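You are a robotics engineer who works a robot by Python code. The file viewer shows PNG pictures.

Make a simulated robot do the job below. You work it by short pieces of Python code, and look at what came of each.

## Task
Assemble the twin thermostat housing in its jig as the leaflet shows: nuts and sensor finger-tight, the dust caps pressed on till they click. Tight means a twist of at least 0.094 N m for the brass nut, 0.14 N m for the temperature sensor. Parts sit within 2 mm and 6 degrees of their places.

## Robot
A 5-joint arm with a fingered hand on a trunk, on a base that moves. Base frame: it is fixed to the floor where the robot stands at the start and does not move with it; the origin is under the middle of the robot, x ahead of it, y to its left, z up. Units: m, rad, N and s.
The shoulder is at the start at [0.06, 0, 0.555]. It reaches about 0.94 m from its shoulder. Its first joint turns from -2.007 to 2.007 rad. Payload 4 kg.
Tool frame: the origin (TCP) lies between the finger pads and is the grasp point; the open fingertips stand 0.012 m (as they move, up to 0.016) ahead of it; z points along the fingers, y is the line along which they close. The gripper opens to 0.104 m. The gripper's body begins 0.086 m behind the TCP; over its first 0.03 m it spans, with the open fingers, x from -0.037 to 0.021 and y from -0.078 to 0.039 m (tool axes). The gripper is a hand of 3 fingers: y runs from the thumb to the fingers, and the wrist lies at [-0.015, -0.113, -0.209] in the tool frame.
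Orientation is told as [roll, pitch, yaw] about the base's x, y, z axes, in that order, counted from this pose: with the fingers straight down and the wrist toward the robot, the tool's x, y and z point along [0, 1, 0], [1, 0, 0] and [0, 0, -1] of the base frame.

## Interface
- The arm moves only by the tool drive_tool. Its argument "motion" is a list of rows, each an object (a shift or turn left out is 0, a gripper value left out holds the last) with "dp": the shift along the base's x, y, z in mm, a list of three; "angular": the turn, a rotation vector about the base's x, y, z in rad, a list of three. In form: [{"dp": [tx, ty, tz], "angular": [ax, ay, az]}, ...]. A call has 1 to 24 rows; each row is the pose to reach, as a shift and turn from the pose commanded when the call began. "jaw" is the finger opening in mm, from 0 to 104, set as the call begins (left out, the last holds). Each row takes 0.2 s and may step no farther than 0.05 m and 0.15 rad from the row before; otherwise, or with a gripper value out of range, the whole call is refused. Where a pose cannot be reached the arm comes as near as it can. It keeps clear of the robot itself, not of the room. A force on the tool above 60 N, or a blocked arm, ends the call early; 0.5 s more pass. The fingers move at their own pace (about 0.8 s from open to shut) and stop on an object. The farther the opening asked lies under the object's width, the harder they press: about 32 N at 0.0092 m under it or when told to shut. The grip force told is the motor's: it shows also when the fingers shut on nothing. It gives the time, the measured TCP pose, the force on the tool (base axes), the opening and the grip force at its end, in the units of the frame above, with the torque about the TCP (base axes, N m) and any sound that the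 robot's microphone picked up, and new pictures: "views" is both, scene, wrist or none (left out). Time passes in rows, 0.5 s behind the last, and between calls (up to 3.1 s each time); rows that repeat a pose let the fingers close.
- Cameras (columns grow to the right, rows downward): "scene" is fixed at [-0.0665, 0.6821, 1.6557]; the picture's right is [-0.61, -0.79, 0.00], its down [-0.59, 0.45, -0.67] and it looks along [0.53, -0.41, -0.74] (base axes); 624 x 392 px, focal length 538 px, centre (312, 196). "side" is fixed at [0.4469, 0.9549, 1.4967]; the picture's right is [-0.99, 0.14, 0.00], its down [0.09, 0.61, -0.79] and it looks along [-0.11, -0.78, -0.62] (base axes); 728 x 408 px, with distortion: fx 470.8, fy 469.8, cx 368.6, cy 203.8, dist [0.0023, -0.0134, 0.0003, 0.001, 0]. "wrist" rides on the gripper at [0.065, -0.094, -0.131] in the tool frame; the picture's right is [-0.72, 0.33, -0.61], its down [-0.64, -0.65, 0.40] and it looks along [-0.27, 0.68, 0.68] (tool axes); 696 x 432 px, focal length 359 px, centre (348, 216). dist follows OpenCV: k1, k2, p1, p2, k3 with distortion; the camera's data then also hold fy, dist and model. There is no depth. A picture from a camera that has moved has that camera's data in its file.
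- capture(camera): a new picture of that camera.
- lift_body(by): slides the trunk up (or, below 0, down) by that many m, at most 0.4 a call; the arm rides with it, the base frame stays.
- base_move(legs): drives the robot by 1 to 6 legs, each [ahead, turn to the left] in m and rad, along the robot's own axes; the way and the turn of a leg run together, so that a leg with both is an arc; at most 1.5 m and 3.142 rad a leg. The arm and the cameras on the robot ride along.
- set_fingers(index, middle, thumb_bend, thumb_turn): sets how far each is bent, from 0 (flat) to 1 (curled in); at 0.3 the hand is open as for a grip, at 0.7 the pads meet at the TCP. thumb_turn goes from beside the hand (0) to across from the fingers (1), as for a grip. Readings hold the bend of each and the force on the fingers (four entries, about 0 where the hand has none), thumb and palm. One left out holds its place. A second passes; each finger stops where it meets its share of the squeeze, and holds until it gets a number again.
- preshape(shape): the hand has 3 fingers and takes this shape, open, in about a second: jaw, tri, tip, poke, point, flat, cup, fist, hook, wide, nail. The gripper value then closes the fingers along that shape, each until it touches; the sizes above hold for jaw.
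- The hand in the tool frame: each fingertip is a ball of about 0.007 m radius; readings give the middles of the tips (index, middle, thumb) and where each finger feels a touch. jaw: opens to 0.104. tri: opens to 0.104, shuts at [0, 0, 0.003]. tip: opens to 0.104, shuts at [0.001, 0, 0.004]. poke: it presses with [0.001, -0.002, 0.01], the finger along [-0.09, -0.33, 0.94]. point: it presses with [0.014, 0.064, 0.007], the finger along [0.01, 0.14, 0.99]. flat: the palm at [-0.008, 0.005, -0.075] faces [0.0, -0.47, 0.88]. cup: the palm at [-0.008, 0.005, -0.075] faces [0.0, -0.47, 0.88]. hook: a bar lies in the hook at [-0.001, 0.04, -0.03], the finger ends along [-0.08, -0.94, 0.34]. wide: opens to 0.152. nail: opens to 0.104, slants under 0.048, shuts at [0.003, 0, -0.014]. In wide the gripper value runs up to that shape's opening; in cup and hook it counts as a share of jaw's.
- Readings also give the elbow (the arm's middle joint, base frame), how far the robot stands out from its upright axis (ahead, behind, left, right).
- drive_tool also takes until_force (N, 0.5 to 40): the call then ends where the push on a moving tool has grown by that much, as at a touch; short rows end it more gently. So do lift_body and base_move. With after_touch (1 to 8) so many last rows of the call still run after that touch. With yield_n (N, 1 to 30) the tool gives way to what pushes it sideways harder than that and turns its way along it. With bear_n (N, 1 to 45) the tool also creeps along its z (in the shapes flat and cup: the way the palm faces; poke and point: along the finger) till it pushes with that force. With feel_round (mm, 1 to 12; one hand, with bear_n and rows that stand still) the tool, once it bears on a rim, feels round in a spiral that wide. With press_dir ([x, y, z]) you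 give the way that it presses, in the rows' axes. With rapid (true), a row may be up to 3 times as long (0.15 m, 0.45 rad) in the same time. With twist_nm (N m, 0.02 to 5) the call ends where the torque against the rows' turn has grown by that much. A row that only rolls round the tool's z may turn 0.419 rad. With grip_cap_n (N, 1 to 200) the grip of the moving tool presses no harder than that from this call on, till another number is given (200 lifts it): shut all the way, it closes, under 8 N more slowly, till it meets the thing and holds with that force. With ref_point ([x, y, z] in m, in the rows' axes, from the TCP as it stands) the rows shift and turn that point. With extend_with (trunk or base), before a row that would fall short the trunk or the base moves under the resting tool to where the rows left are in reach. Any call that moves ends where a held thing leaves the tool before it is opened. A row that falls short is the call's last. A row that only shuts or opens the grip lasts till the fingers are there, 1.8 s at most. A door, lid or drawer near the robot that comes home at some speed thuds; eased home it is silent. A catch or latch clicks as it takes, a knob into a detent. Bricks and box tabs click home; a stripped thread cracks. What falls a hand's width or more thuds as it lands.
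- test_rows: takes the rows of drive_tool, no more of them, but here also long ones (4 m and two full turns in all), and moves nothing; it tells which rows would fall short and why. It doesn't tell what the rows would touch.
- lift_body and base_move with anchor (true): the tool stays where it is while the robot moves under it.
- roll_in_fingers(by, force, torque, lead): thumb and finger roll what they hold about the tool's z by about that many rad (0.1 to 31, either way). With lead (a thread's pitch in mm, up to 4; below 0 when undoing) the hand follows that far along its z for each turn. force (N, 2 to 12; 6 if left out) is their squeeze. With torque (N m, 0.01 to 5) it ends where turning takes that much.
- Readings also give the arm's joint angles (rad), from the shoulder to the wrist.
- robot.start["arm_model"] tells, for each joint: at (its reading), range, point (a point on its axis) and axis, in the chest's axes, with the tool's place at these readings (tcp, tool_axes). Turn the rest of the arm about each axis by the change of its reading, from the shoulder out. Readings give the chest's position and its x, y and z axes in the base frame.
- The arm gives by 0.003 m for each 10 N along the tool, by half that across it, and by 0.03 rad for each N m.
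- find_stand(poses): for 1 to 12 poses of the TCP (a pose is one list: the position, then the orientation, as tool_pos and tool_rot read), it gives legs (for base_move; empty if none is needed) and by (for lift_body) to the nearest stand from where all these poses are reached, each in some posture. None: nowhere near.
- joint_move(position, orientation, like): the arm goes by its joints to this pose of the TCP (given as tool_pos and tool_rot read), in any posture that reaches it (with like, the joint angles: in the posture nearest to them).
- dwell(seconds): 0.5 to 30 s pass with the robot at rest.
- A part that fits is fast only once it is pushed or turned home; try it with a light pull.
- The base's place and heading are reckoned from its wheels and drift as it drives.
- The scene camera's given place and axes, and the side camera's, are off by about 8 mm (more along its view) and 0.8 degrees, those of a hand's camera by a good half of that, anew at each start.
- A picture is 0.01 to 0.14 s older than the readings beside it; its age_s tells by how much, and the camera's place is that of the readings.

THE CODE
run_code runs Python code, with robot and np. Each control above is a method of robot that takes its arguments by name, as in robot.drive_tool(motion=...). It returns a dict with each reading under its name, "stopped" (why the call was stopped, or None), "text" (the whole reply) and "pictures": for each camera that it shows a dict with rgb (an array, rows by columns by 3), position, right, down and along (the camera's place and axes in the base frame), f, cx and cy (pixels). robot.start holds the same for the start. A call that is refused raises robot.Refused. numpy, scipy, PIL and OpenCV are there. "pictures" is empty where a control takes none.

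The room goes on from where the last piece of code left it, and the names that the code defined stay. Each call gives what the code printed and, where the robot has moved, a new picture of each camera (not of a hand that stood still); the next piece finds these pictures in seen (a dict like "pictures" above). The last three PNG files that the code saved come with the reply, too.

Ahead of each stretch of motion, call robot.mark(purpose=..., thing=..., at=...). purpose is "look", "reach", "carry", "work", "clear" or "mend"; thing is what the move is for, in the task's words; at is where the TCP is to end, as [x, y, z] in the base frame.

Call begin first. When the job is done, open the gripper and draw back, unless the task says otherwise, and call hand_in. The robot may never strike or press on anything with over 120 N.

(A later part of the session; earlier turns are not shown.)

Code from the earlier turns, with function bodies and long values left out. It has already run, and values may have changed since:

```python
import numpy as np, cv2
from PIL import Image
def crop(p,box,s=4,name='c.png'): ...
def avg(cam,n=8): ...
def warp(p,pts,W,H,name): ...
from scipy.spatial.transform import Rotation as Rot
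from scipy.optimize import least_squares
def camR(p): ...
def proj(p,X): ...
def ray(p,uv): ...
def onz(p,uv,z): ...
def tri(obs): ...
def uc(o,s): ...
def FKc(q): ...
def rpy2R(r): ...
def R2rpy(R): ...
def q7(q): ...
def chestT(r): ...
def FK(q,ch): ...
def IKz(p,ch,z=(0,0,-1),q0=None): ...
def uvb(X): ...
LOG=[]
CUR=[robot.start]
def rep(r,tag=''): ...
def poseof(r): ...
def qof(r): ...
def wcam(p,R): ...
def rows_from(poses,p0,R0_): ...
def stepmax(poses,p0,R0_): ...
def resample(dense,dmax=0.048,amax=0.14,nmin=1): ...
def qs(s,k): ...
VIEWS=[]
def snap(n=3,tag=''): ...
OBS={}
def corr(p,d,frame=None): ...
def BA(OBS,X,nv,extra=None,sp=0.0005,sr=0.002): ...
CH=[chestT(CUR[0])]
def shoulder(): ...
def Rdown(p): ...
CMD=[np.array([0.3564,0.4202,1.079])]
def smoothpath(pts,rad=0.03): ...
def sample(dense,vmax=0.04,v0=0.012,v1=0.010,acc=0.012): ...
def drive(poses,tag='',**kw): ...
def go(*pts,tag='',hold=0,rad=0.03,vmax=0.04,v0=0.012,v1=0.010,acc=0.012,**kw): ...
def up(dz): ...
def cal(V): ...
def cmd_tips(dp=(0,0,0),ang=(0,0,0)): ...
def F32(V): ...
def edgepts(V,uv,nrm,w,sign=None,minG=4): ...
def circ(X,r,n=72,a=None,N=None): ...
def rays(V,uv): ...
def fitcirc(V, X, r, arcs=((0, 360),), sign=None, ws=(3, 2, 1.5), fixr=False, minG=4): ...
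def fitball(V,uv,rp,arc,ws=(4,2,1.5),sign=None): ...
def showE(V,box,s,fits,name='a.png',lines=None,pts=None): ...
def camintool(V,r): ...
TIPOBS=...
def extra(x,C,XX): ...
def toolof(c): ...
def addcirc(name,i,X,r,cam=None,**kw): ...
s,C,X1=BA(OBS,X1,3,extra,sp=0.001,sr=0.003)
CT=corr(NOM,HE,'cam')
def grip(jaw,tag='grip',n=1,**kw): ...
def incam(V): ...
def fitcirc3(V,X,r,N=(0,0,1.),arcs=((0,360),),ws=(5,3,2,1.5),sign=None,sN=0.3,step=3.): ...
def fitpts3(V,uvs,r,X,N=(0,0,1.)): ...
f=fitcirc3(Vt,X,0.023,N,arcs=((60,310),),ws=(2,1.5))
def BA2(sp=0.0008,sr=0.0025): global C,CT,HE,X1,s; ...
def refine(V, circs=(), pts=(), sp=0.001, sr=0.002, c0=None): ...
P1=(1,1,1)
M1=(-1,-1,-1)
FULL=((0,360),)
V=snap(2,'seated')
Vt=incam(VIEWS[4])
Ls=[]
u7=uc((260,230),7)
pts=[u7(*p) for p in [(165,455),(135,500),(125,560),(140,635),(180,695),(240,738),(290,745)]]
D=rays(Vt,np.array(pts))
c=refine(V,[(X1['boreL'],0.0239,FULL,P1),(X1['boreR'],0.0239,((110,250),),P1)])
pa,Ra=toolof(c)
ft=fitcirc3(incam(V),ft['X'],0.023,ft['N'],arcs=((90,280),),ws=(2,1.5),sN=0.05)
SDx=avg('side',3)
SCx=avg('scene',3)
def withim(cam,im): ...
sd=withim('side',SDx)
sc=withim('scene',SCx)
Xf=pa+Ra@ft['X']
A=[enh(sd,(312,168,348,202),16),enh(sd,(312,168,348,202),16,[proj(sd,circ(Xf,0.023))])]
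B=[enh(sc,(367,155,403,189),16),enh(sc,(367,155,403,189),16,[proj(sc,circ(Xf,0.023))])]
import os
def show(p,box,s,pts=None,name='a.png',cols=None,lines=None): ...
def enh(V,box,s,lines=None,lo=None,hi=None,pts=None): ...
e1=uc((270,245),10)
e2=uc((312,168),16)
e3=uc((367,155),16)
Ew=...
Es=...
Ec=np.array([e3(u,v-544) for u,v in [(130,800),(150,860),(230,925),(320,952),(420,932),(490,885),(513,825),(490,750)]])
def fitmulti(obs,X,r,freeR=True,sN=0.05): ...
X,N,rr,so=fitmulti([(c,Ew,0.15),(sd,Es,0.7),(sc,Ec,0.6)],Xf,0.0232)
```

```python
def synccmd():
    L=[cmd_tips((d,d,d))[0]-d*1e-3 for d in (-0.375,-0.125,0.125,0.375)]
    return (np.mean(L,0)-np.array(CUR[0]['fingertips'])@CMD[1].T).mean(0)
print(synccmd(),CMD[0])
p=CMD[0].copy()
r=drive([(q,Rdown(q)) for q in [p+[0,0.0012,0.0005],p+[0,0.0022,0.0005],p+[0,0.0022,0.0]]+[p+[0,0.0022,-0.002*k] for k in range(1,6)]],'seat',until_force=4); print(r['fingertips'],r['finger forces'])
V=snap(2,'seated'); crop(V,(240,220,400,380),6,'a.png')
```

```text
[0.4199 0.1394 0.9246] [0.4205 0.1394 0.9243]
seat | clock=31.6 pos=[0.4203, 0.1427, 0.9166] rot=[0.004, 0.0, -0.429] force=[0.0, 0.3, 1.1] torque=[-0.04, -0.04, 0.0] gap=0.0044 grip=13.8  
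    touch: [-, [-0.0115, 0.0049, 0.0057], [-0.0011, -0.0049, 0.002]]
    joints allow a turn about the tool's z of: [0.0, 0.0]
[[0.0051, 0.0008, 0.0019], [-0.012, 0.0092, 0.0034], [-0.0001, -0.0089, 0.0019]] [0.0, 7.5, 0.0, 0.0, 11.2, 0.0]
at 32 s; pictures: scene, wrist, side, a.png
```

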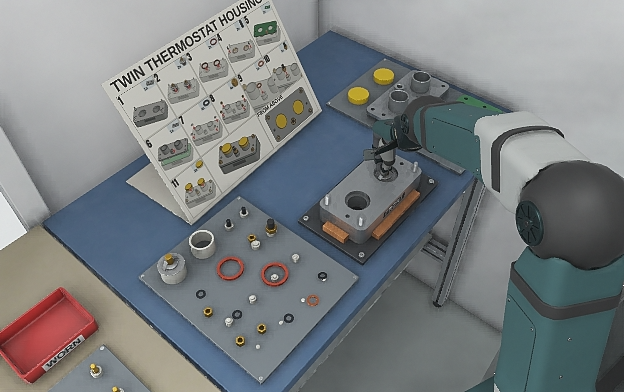

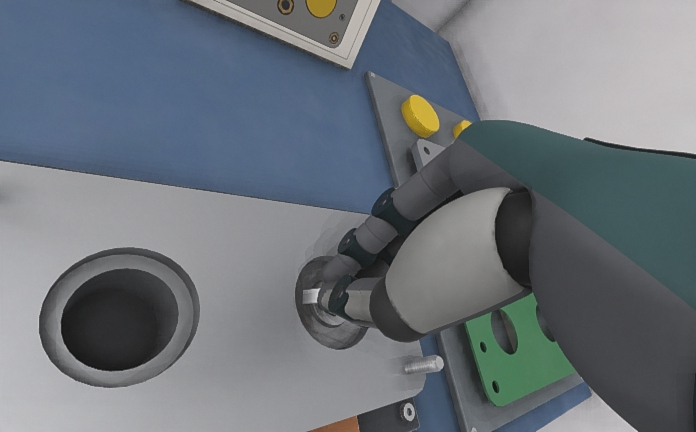

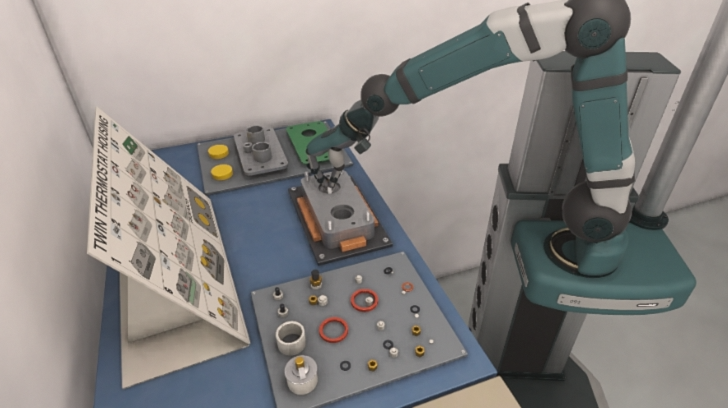

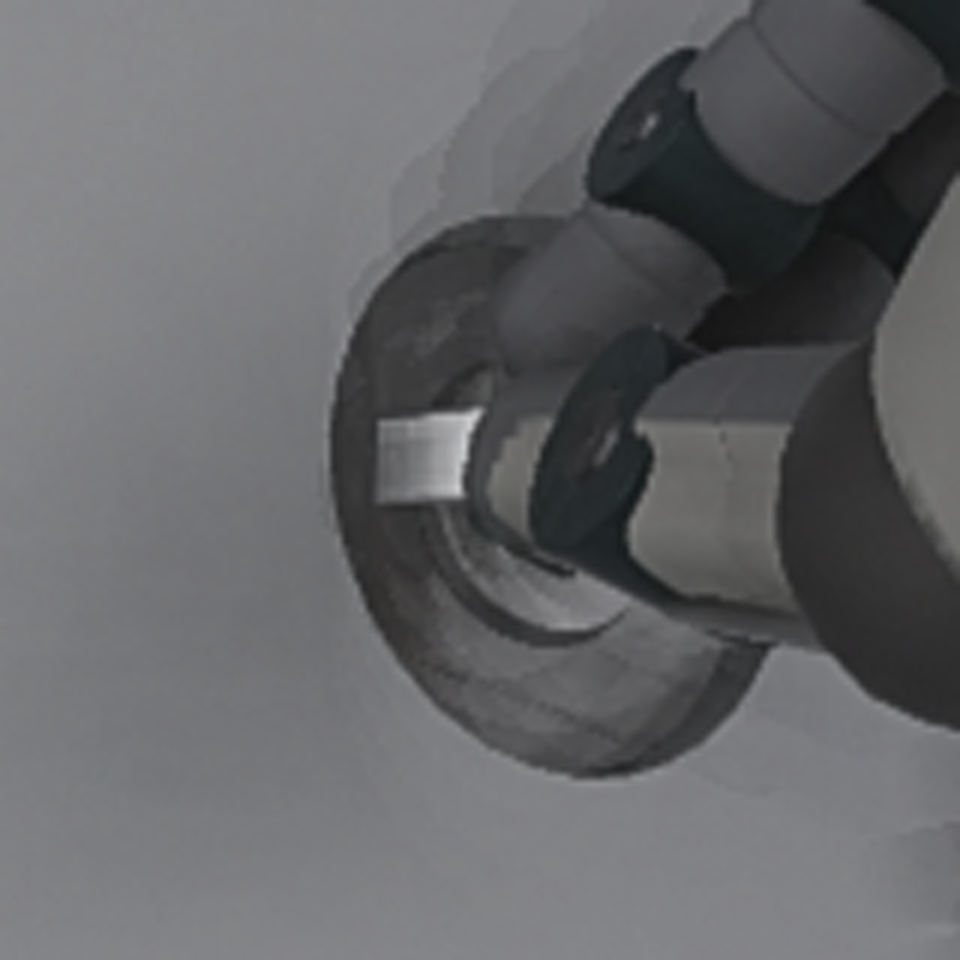

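```python
robot.mark(purpose='clear',thing='thermostat',at=list(map(float,up(0.06))))
r=grip(26,'release')
r=go(up(0.05),tag='rise',vmax=0.025,v0=0.008,v1=0.015)
V=snap(2,'th1 placed'); crop(V,(200,220,400,420),5,'a.png')
r=rep(robot.preshape(shape='tip'),'tip'); print(r['fingertips'],r['bend'])
```

```text
release | clock=32.9 pos=[0.4197, 0.1419, 0.9148] rot=[0.004, 0.0, -0.429] force=[-0.3, 0.0, 0.3] torque=[0.02, -0.04, 0.0] gap=0.026 grip=0.1  
    mean force: [0.03, 0.37, 0.51]
    joints allow a turn about the tool's z of: [0.0, 0.0]
   tips [[0.0057, 0.0196, 0.0047], [-0.0106, 0.0199, 0.0038], [-0.0007, -0.021, 0.0021]] ff [0.0, 0.0, 0.1, 0.0, 0.0, 0.1]
rise | clock=33.8 pos=[0.4185, 0.1409, 0.9659] rot=[0.002, 0.0, -0.429] force=[0.0, 0.0, -0.6] torque=[0.01, 0.0, -0.01] gap=0.0267 grip=0.0  
    joints allow a turn about the tool's z of: [0.0, 0.0]
tip | clock=34.7 pos=[0.4192, 0.142, 0.9651] rot=[0.002, 0.0, -0.429] force=[-0.8, 0.2, 0.1] torque=[-0.04, -0.02, -0.01] gap=0.1035 grip=0.1  
[[0.0006, 0.057, 0.0032], [-0.01, -0.0023, -0.0439], [-0.0003, -0.0582, 0.0021]] [0.31, 0.91, 0.33, 0.98]
at 35 s; pictures: scene, wrist, side, a.png
```

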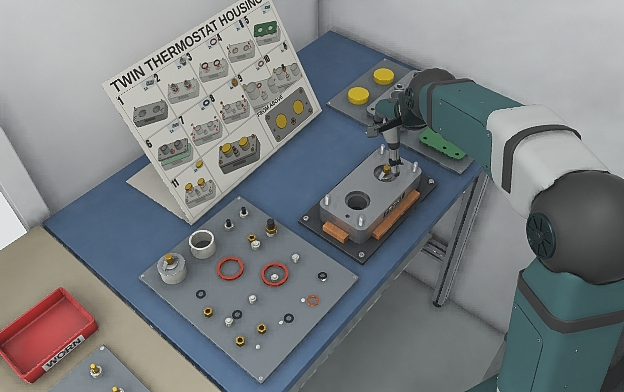

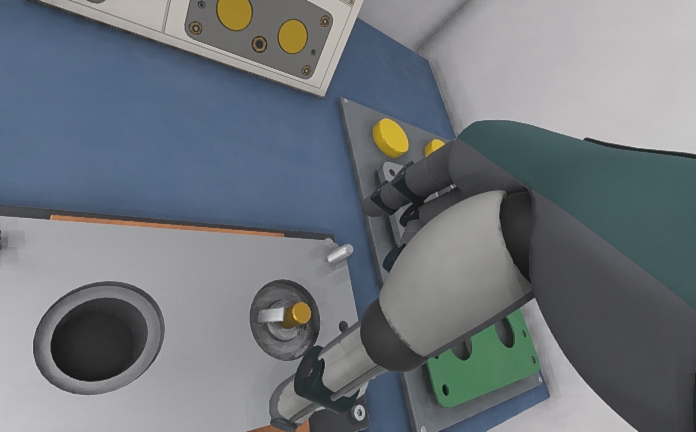

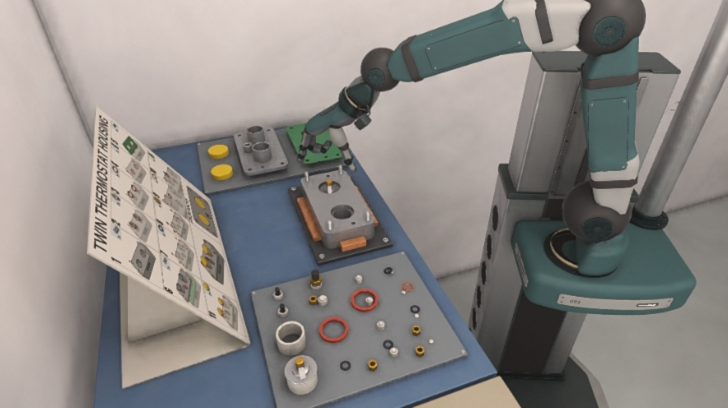

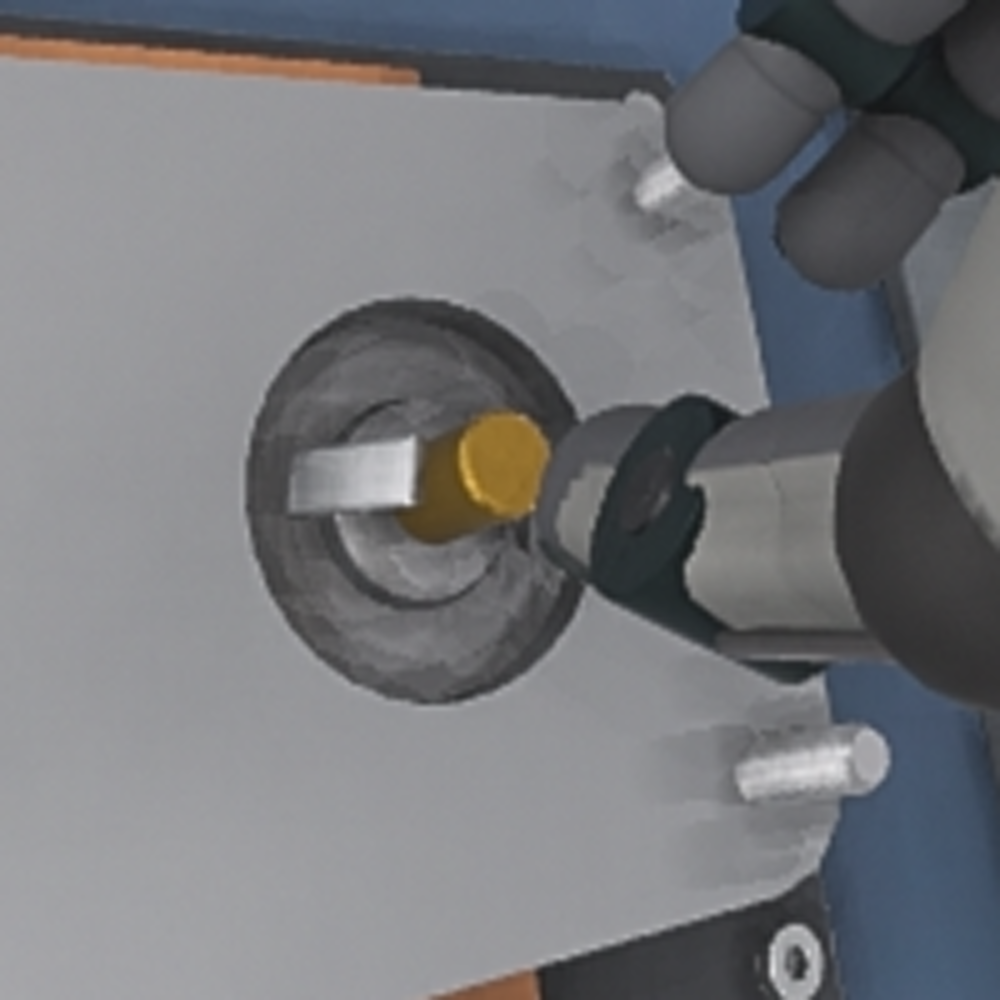

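```python
V=snap(3,'housing right, open'); iv=len(VIEWS)-1; print(iv)
c=refine(V,[(X1['boreL'],0.0239,FULL,P1),(X1['boreR'],0.0239,FULL,P1)]); print(c['dx'],c['res'],toolof(c)[0],CMD[0]); C[iv]=c
show(c,(240,220,400,432),5,proj(c,np.array(list(X1.values()))),'a.png')
robot.mark(purpose='reach',thing='thermostat',at=list(map(float,X1['th2top'])))
tp=X1['th2top']+[0,0,0.025]
r=go(np.r_[(CMD[0][:2]*0.8+tp[:2]*0.2),0.975],np.r_[(CMD[0][:2]*0.1+tp[:2]*0.9),0.965],tp,tag='hover th2',jaw=30,v1=0.005,hold=1); print(CMD[0],r['fingertips'])
V=snap(3,'th2'); c=cal(V)
show(c,(100,100,460,432),3,proj(c,np.array(list(X1.values()))),'b.png');
```

```text
10
[ 0.0009  0.0008  0.0004 -0.0004 -0.0003  0.0003] 0.154054313959949 [0.4199 0.1413 0.9638] [0.4205 0.1416 0.9643]
hover th2 | clock=38.0 pos=[0.4776, 0.568, 0.9345] rot=[0.001, 0.0, 0.361] force=[0.4, 0.8, -0.4] torque=[-0.02, -0.03, 0.0] gap=0.0306 grip=0.0  
    joints allow a turn about the tool's z of: [0.0, 0.0]
[0.4801 0.5683 0.9349] [[0.0005, 0.0222, 0.0042], [-0.0087, -0.0037, -0.0465], [0.0001, -0.0232, 0.0026]]
at 38 s; pictures: scene, wrist, side, a.png, b.png
```

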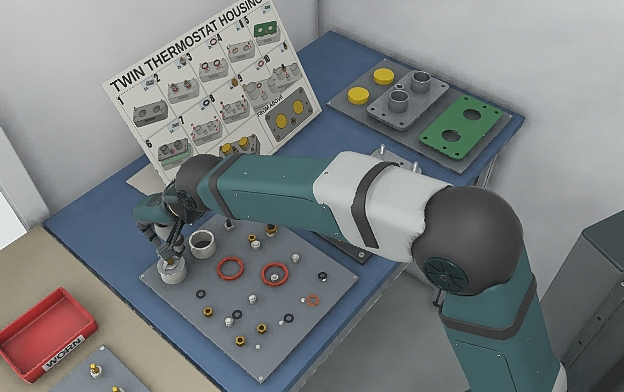

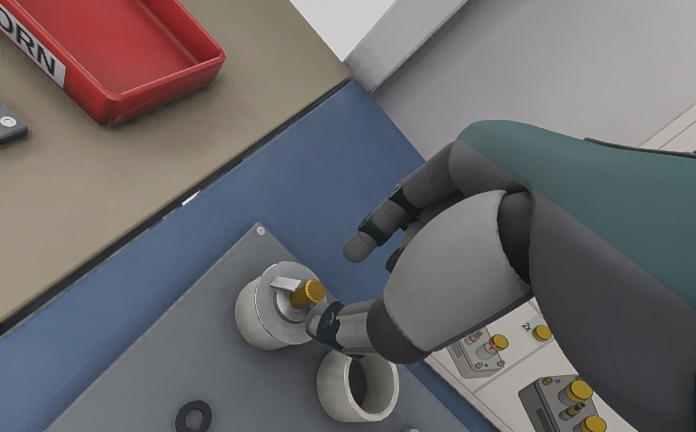

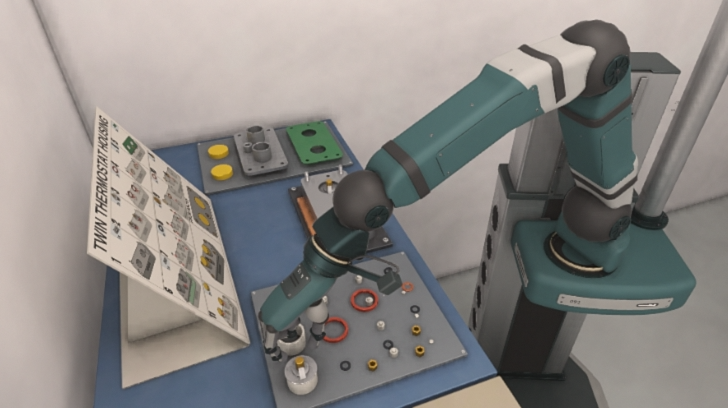

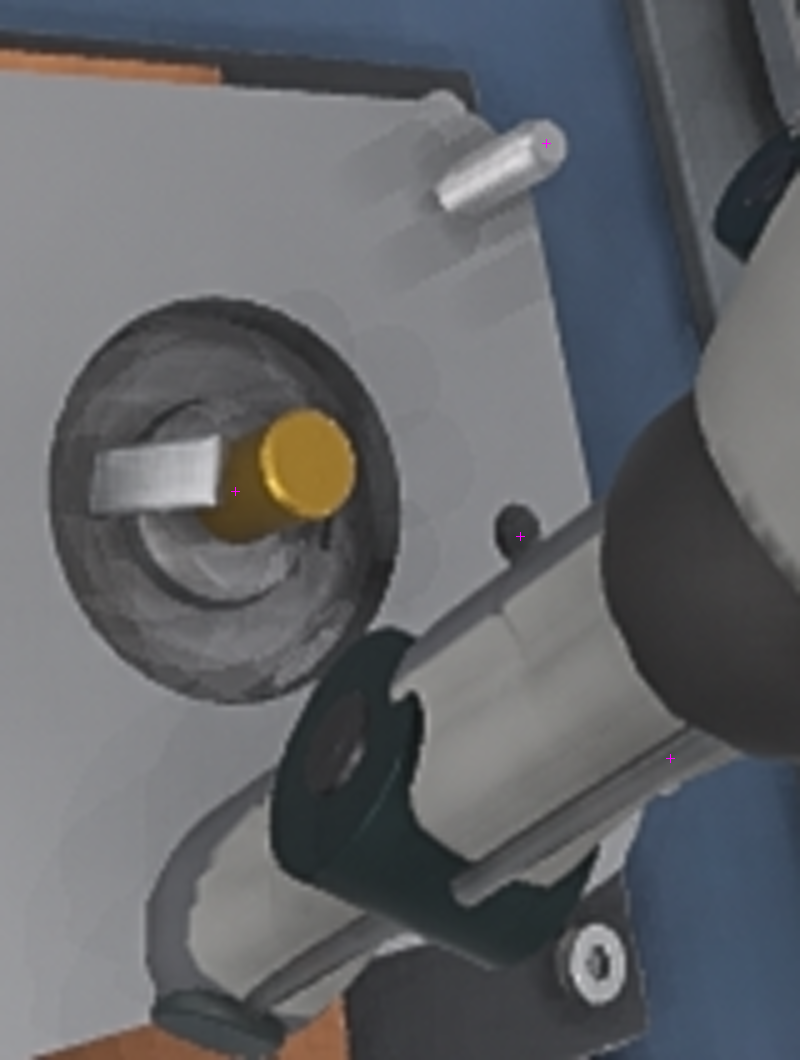

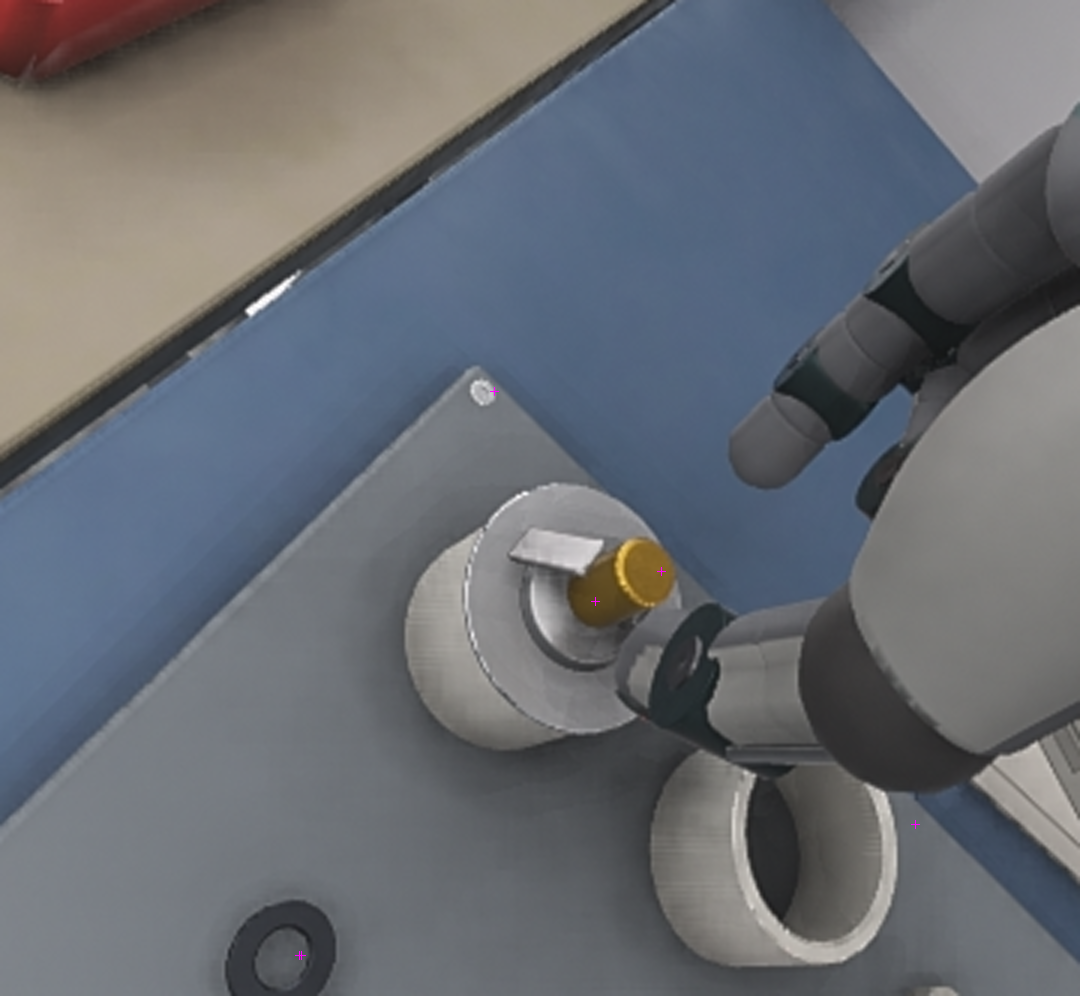

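```python
u5=uc((240,220),5)
OBS['studFR'].append((10,u5(547,145))); 
addcirc('boreL',10,X1['boreL'],0.0239,sign=P1);addcirc('boreR',10,X1['boreR'],0.0239,sign=P1)
addcirc('dhR',10,onz(C[10],u5(517,532),0.8986),0.0032,arcs=((-60,200),),ws=(2,1.5),sign=P1)
ub=uc((100,100),3); iv=len(VIEWS)-1
c=refine(V,[],[(X1['t1d'],ub(483,392)),(X1['th2top'],ub(644,573)),(X1['w1i'],ub(282,959))],sp=0.002); print(c['dx'])
C[iv]=c
addcirc('fl2',iv,X1['fl2'],0.0233,arcs=((0,250),),ws=(2,1.5)); addcirc('w1i',iv,X1['w1i'],0.0042,sign=M1,ws=(2,1.5))
OBS['t1d'].append((iv,ub(483,392)));OBS['th2top'].append((iv,ub(644,573)))
bt=fitball(V,(355,249),13,(10,250)); TIPOBS.append((r['fingertips'][0],bt['uv'])); print(bt['uv'],proj(CT,np.array(r['fingertips'])))
BA2(sp=0.001)
for k in X1:
    if any(v in(10,iv) for v,uv in OBS[k]): print(k,X1[k],[np.round(proj(C[v],X1[k])[0]-uv,1) for v,uv in OBS[k]])
pa,Ra=toolof(C[iv]); print(pa,R2rpy(Ra),CMD[0],synccmd(),r['tool_pos'],FK(qof(r),CH[0])[0],r['robot x, y, heading'],r['chest position'])
```

```text
boreL 10 [0.3953 0.225  0.8986] 23.91 0.04 90
boreR 10 [0.4168 0.1361 0.8986] 23.9 0.06 85
dhR 10 [0.418  0.0934 0.8986] 4.0 0.06 60
[ 0.0021 -0.0013  0.0011  0.0002 -0.     -0.0003]
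fl2 11 [0.4805 0.5687 0.8878] 23.38 0.11 63
w1i 11 [0.4158 0.551  0.8579] 4.15 0.05 86
[355.8364 250.0119] [[354.9961 249.4721]
 [433.6841 266.9854]
 [325.6108 323.1685]]
cost 38.8 HE [-0.0026  0.0029  0.0005 -0.0038 -0.0048  0.0019]
th2top [0.4801 0.5688 0.9088] [array([-0.1,  0.2]), array([0.1, 0.3]), array([0.1, 0.2]), array([-0.2,  0.3]), array([ 0.1, -0.2]), array([ 0.3, -0.1])]
studFR [0.4644 0.1033 0.9181] [array([0.1, 0.2]), array([-0. , -0.1]), array([-0., -0.])]
dhR [0.4177 0.0925 0.8978] [array([-0.2, -0. ]), array([0., 0.]), array([0.1, 0. ])]
boreL [0.395  0.2246 0.8978] [array([0., 0.]), array([ 0. , -0.1]), array([-0.,  0.]), array([-0., -0.])]
boreR [0.4166 0.1355 0.8978] [array([0.1, 0. ]), array([-0.1,  0. ]), array([0.1, 0.1]), array([-0., -0.])]
t1d [0.5095 0.6161 0.8567] [array([-0.2, -0.4]), array([ 0.1, -0.1]), array([0. , 0.1]), array([-0., -0.]), array([-0.2,  0.1])]
fl2 [0.4806 0.569  0.8863] [array([-0.1,  0. ]), array([ 0. , -0.2]), array([0. , 0.1]), array([-0. ,  0.1])]
w1i [0.4153 0.5512 0.857 ] [array([ 0.1, -0. ]), array([-0. , -0.1]), array([0. , 0.1]), array([ 0., -0.])]
[0.4792 0.567  0.9351] [ 0.0007 -0.0002  0.3609] [0.4801 0.5683 0.9349] [0.4794 0.5681 0.9356] [0.4776, 0.568, 0.9345] [0.4786 0.5687 0.9356] [-0.0791, 0.287, 1.404] [-0.0778, 0.2868, 0.9539]
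at 38 s; pictures: scene, wrist, side
```

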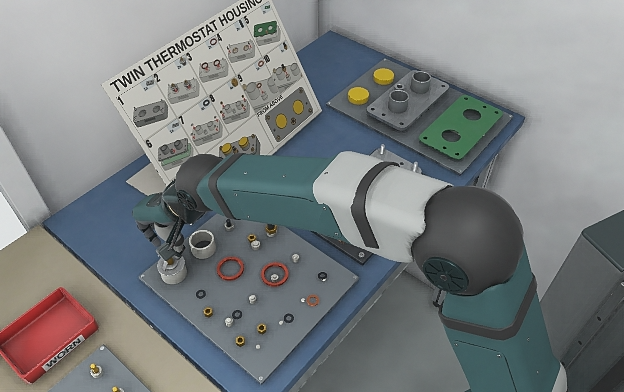

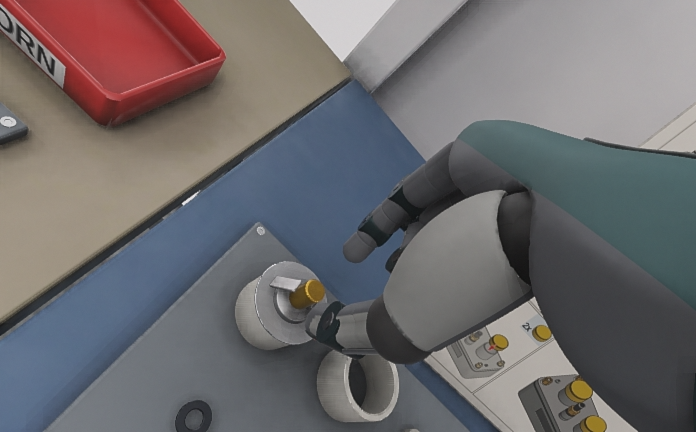

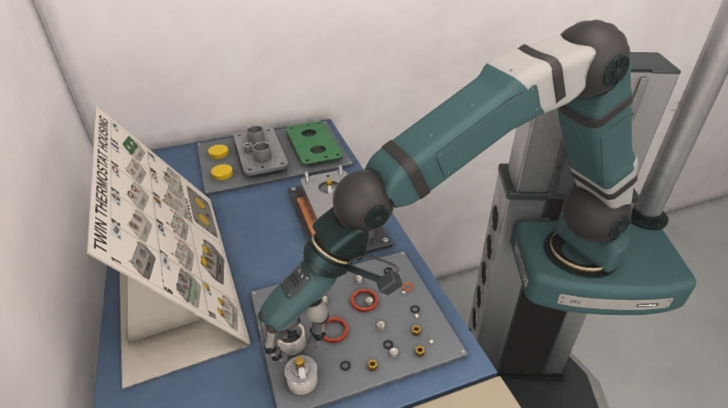

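```python
for tag,r_ in LOG:
    if 'cmd' in r_ and not r_['stopped']:
        p,R=r_['cmd']; pj,Rj,_=FK(qof(r_),CH[0]); pt,Rt=poseof(r_)
        print(tag.ljust(12),np.round((pt-p)*1e3,1),np.round((pj-p)*1e3,1),np.round(Rot.from_matrix(Rt@R.T).as_rotvec()*1e3,1),np.round(Rot.from_matrix(Rj@R.T).as_rotvec()*1e3,1))
kn=np.r_[(X1['th2top'][:2]+X1['fl2'][:2])/2,X1['th2top'][2]]
tgt=kn+[0,0,-0.003]-Ra@np.array([0.0005,0,0]); d=tgt-pa; print(d)
r=go(CMD[0]+[d[0],d[1],-0.012],CMD[0]+d,tag='down',vmax=0.012,v0=0.006,v1=0.004,acc=0.004,jaw=26)
V=snap(2,'th2 open'); c=refine(V,[(X1['fl2'],0.0233,((60,200),),None)],[],sp=0.002)
show(c,(200,180,440,400),4,proj(c,np.array([X1['th2top'],X1['t1d']])),'a.png'); pa,Ra=toolof(c); print(Ra.T@(kn-pa))
```

```text
hover th1    [-0.7 -3.6  2.5] [-1.4 -2.3  3.3] [-3.9 -5.1  0.6] [-2.1 -4.2  1. ]
down         [-0.3 -1.  -0.9] [-0.9  0.7 -0.3] [ 5.1 -3.9 -2.1] [ 2.1 -3.2 -0.2]
grip         [-0.3 -0.9 -0.5] [-0.5  0.8  0.1] [ 3.2 -4.4 -2.1] [ 2.3 -4.2 -0.2]
lift         [ 0.4 -0.4  2.5] [-0.4  0.8  2. ] [ 5.1 -3.9 -2.1] [ 2.3 -4.2 -0.2]
over boreR   [-0.6  0.3  0.7] [-0.6  1.1  1.7] [ 3.6  0.6 -0.2] [ 1.8 -0.4 -1.2]
in bore      [-1.   1.3 -0.3] [-0.2  1.6 -0.1] [ 2.7 -1.2  2.1] [2.1 1.7 0.9]
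seat         [-0.2  1.1  2.3] [-0.7  1.7  2.6] [ 3.6 -1.7 -4.4] [ 2.9 -0.9 -2. ]
release      [-0.8  0.3  0.5] [-1.5  0.9  0.9] [ 3.6 -1.7 -4.4] [ 3.7  1.  -4. ]
rise         [-2.  -0.7  1.6] [-1.8 -0.2  2. ] [ 1.8 -0.8 -4.4] [ 1.4 -1.3 -4.4]
hover th2    [-2.5 -0.3 -0.4] [-1.6  0.4  0.6] [0.9 0.4 1. ] [ 0.7  1.7 -0.1]
[ 0.0013  0.0014 -0.0294]
down | clock=39.3 pos=[0.4802, 0.5701, 0.9071] rot=[0.001, -0.001, 0.361] force=[0.0, 0.6, 0.2] torque=[0.02, -0.02, -0.01] gap=0.0253 grip=0.0  
    joints allow a turn about the tool's z of: [0.0, 0.0]
[-0.0008  0.0011 -0.002 ]
at 39 s; pictures: scene, wrist, side, a.png
```

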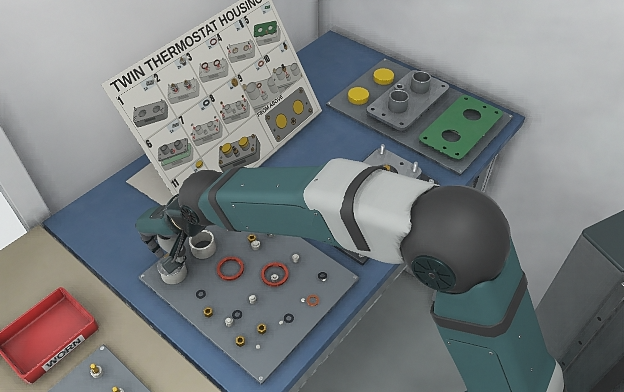

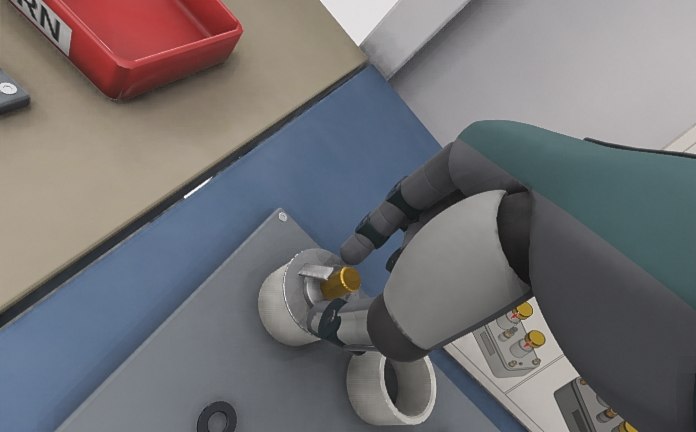

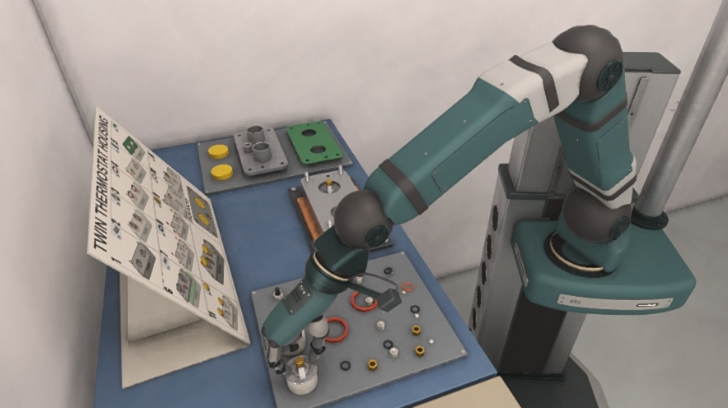

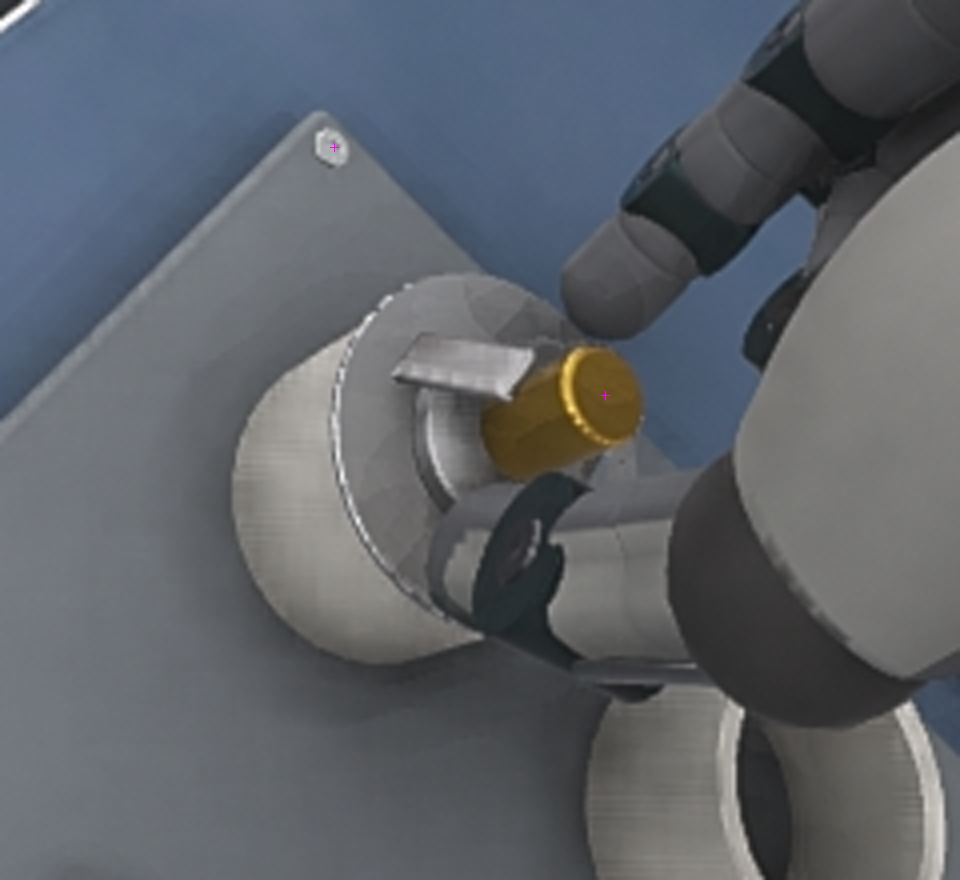

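```python
r=grip(0,n=3,grip_cap_n=10)
V=snap(2,'th2 held in cup'); crop(V,(240,220,400,380),5,'a.png')
if r['finger_gap']>0.006 and np.linalg.norm(r['contact_force'])<8:
    robot.mark(purpose='carry',thing='thermostat',at=[0.395,0.225,0.915])
    r=go(up(0.045),tag='lift',vmax=0.02,v0=0.004,v1=0.015,acc=0.006); print(r['fingertips'],r['finger forces'])
    V=snap(3,'th2 lifted'); crop(V,(240,220,400,380),5,'b.png')
```

```text
grip | clock=41.0 pos=[0.4803, 0.57, 0.9072] rot=[0.001, -0.001, 0.361] force=[0.3, 0.0, 0.3] torque=[-0.03, -0.02, -0.01] gap=0.0052 grip=10.5  
    mean force: [0.21, 0.2, 0.29]
    touch: [[0.0, 0.0055, 0.0043], -, [0.0011, -0.0065, 0.0029]]
    joints allow a turn about the tool's z of: [0.0, 0.0]
   tips [[0.001, 0.0097, 0.0038], [-0.0089, -0.0031, -0.0538], [0.0, -0.0122, 0.003]] ff [9.6, 0.1, 0.1, 0.1, 9.4, 0.1]
at 41 s; pictures: scene, wrist, side, a.png
```

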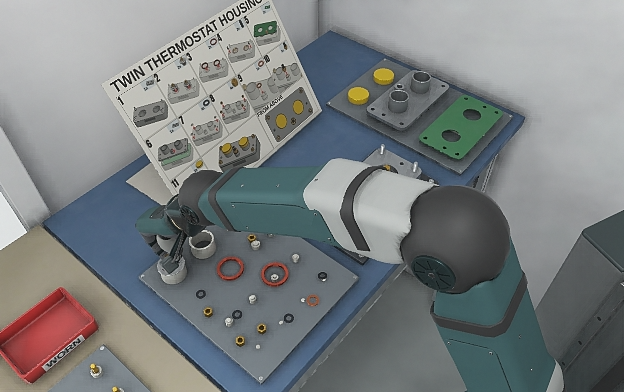

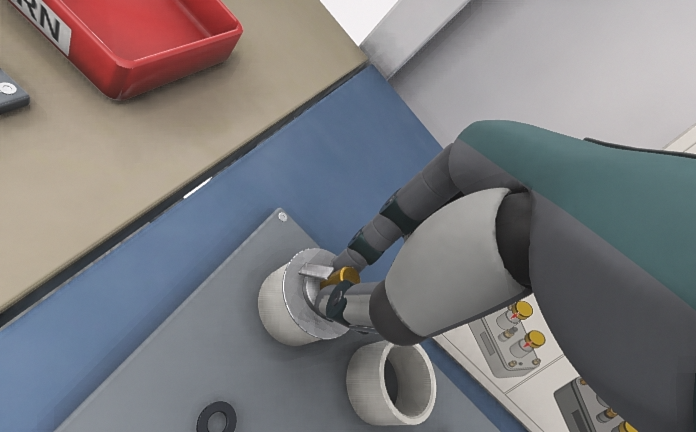

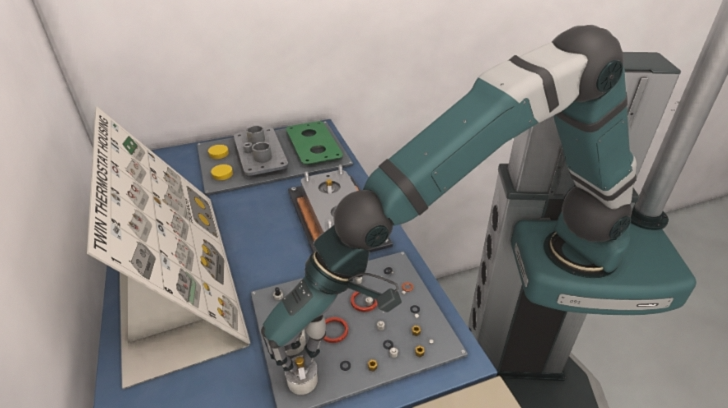

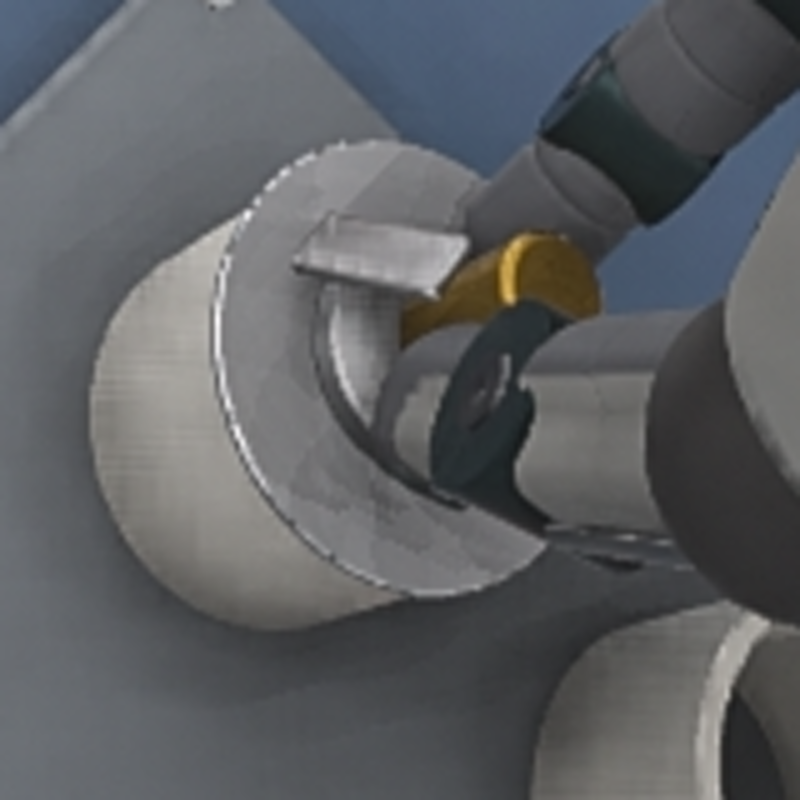

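```python
c=refine(V,[(X1['fl2'],0.0233,((30,250),),None)],[(X1['t1d'],uc((200,180),4)(331,147))],sp=0.002); pa,Ra=toolof(c)
off=Ra.T@(X1['fl2']-pa); print('flange in tool',off); Vcup=V
robot.mark(purpose='carry',thing='thermostat',at=[0.395,0.225,0.915])
tp=X1['boreL']-Rdown(X1['boreL'])@np.r_[off[:2],0]; tp[2]=X1['boreL'][2]+off[2]+0.032
r=go(np.r_[CMD[0][:2],0.985],np.r_[tp[:2],0.985],tp,tag='over boreL',v0=0.004,v1=0.005,acc=0.008,rad=0.035,hold=1); print(CMD[0],r['fingertips'],r['finger forces'])
V=snap(3,'over boreL'); c=cal(V)
show(c,(0,100,420,432),3,proj(c,np.array(list(X1.values()))),'a.png');
Image.fromarray(np.hstack([crop(Vcup,(260,230,400,370),5,'b.png'),crop(V,(260,230,400,370),5,'b.png')])).save('b.png')
```

```text
flange in tool [ 0.0003 -0.0005  0.0186]
over boreL | clock=44.8 pos=[0.395, 0.2252, 0.9502] rot=[-0.001, 0.0, -0.288] force=[0.2, -0.1, -1.2] torque=[0.02, 0.01, 0.03] gap=0.0057 grip=10.2  
    touch: [[-0.0001, 0.0049, 0.0035], -, [0.001, -0.0071, 0.0029]]
    joints allow a turn about the tool's z of: [0.0, 0.0]
[0.3953 0.2241 0.9485] [[0.0008, 0.008, 0.0031], [-0.0093, -0.002, -0.0588], [0.0, -0.0122, 0.003]] [9.4, 0.1, 0.0, 0.0, 9.4, 0.0]
at 45 s; pictures: scene, wrist, side, a.png, b.png
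```

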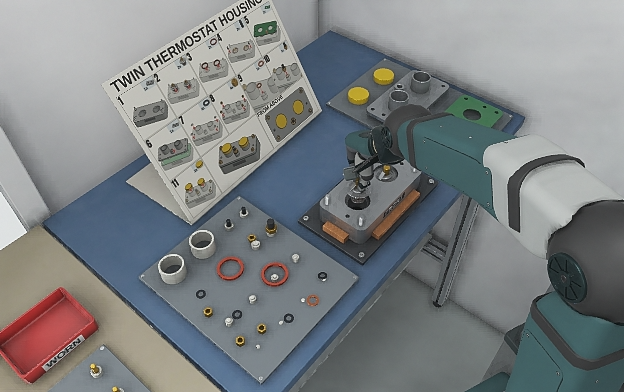

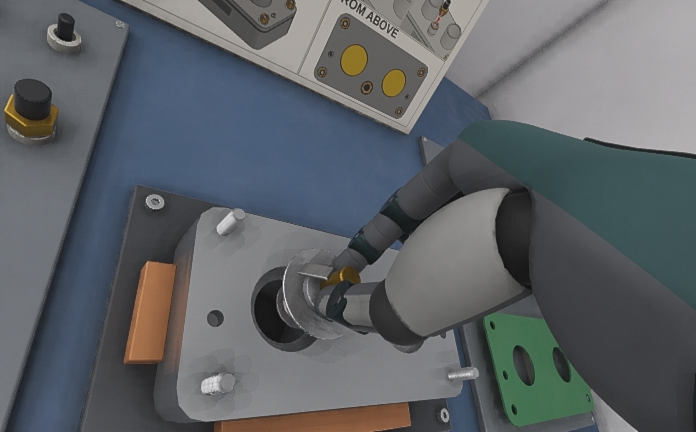

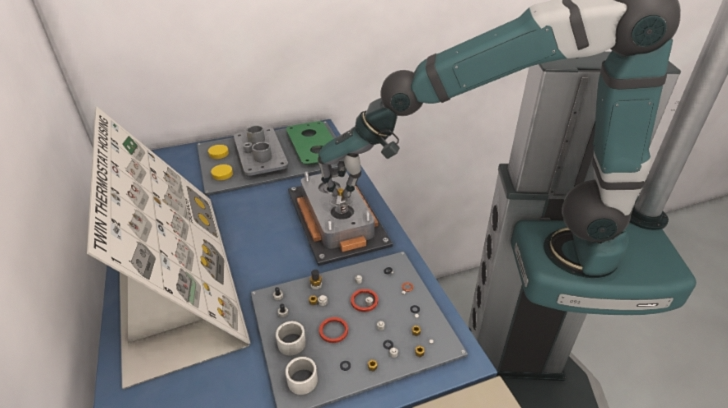

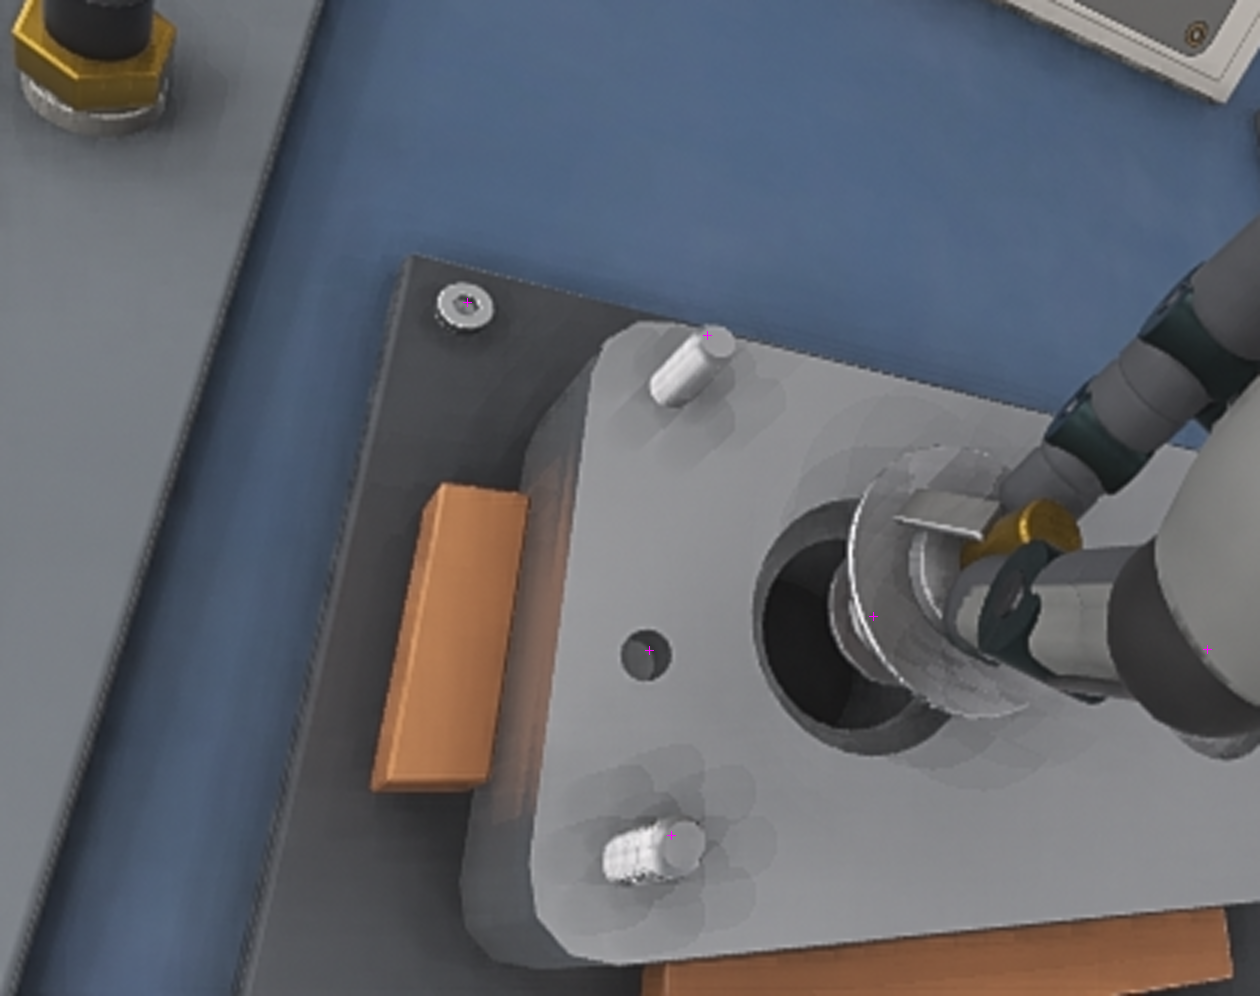

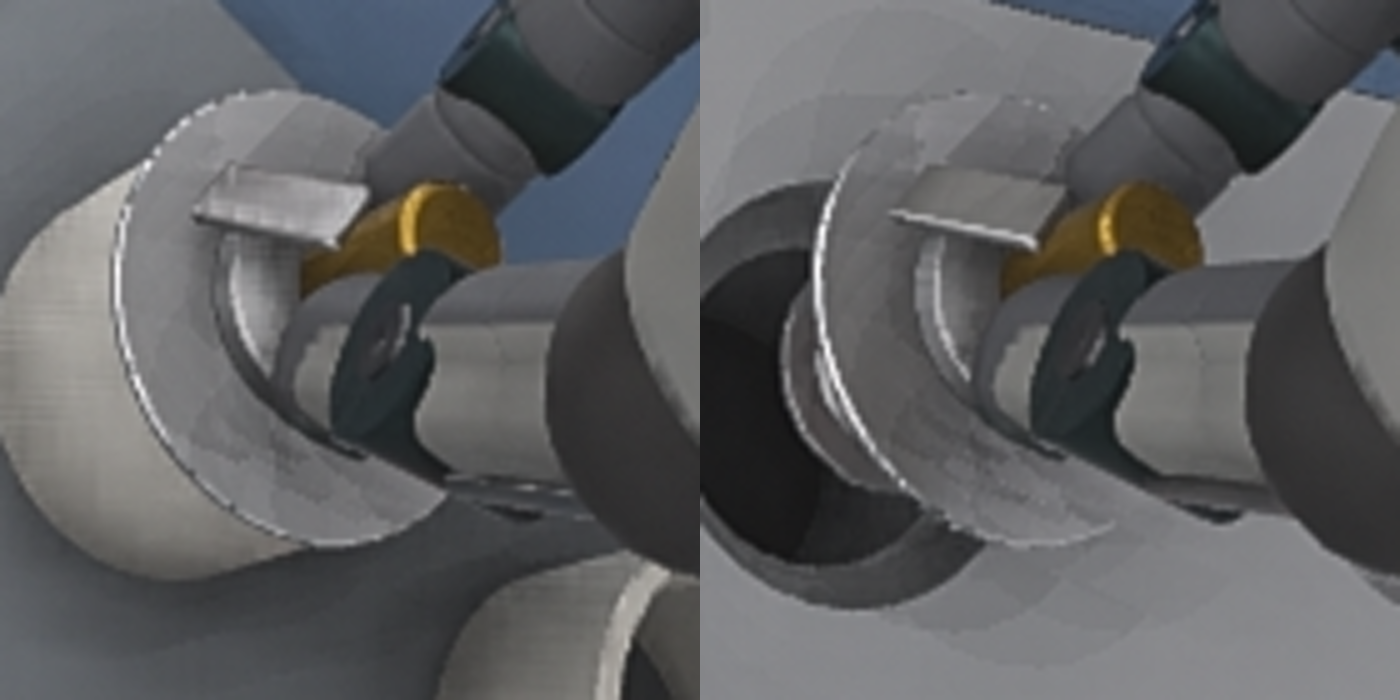

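```python
iv=len(VIEWS)-1; u3=uc((0,100),3)
c=refine(V,[(X1['boreL'],0.0239,((95,275),),P1)],[(X1['studNR'],(473.5,373.5))],sp=0.001); C[iv]=c
fb=addcirc('boreL',iv,X1['boreL'],0.0239,arcs=((85,285),),sign=P1,ws=(2,1.5)); fd=addcirc('dhL',iv,onz(c,u3(646,655),X1['boreL'][2]),0.004,sign=P1,ws=(2,1.5))
for k,uv in {'jigFL':(465,305),'studFL':(717,344),'studNL':(684,847)}.items(): OBS[k].append((iv,u3(*uv)))
Image.fromarray(np.hstack([show(c,(0,0,140,150),5,proj(c,np.array(list(X1.values()))),None),show(c,(420,290,560,432),5,proj(c,np.array(list(X1.values()))),None)[:750].repeat(1,0) if False else np.pad(show(c,(420,282,560,432),5,proj(c,np.array(list(X1.values()))),None),((0,0),(0,0),(0,0)))])).save('a.png')
showE(c,(180,190,340,410),5,[fb,fd],'b.png')
```

```text
boreL 14 [0.3951 0.2244 0.8978] 24.06 0.05 50
dhL 14 [0.3764 0.2631 0.8978] 4.11 0.04 90
at 45 s; pictures: a.png, b.png
```

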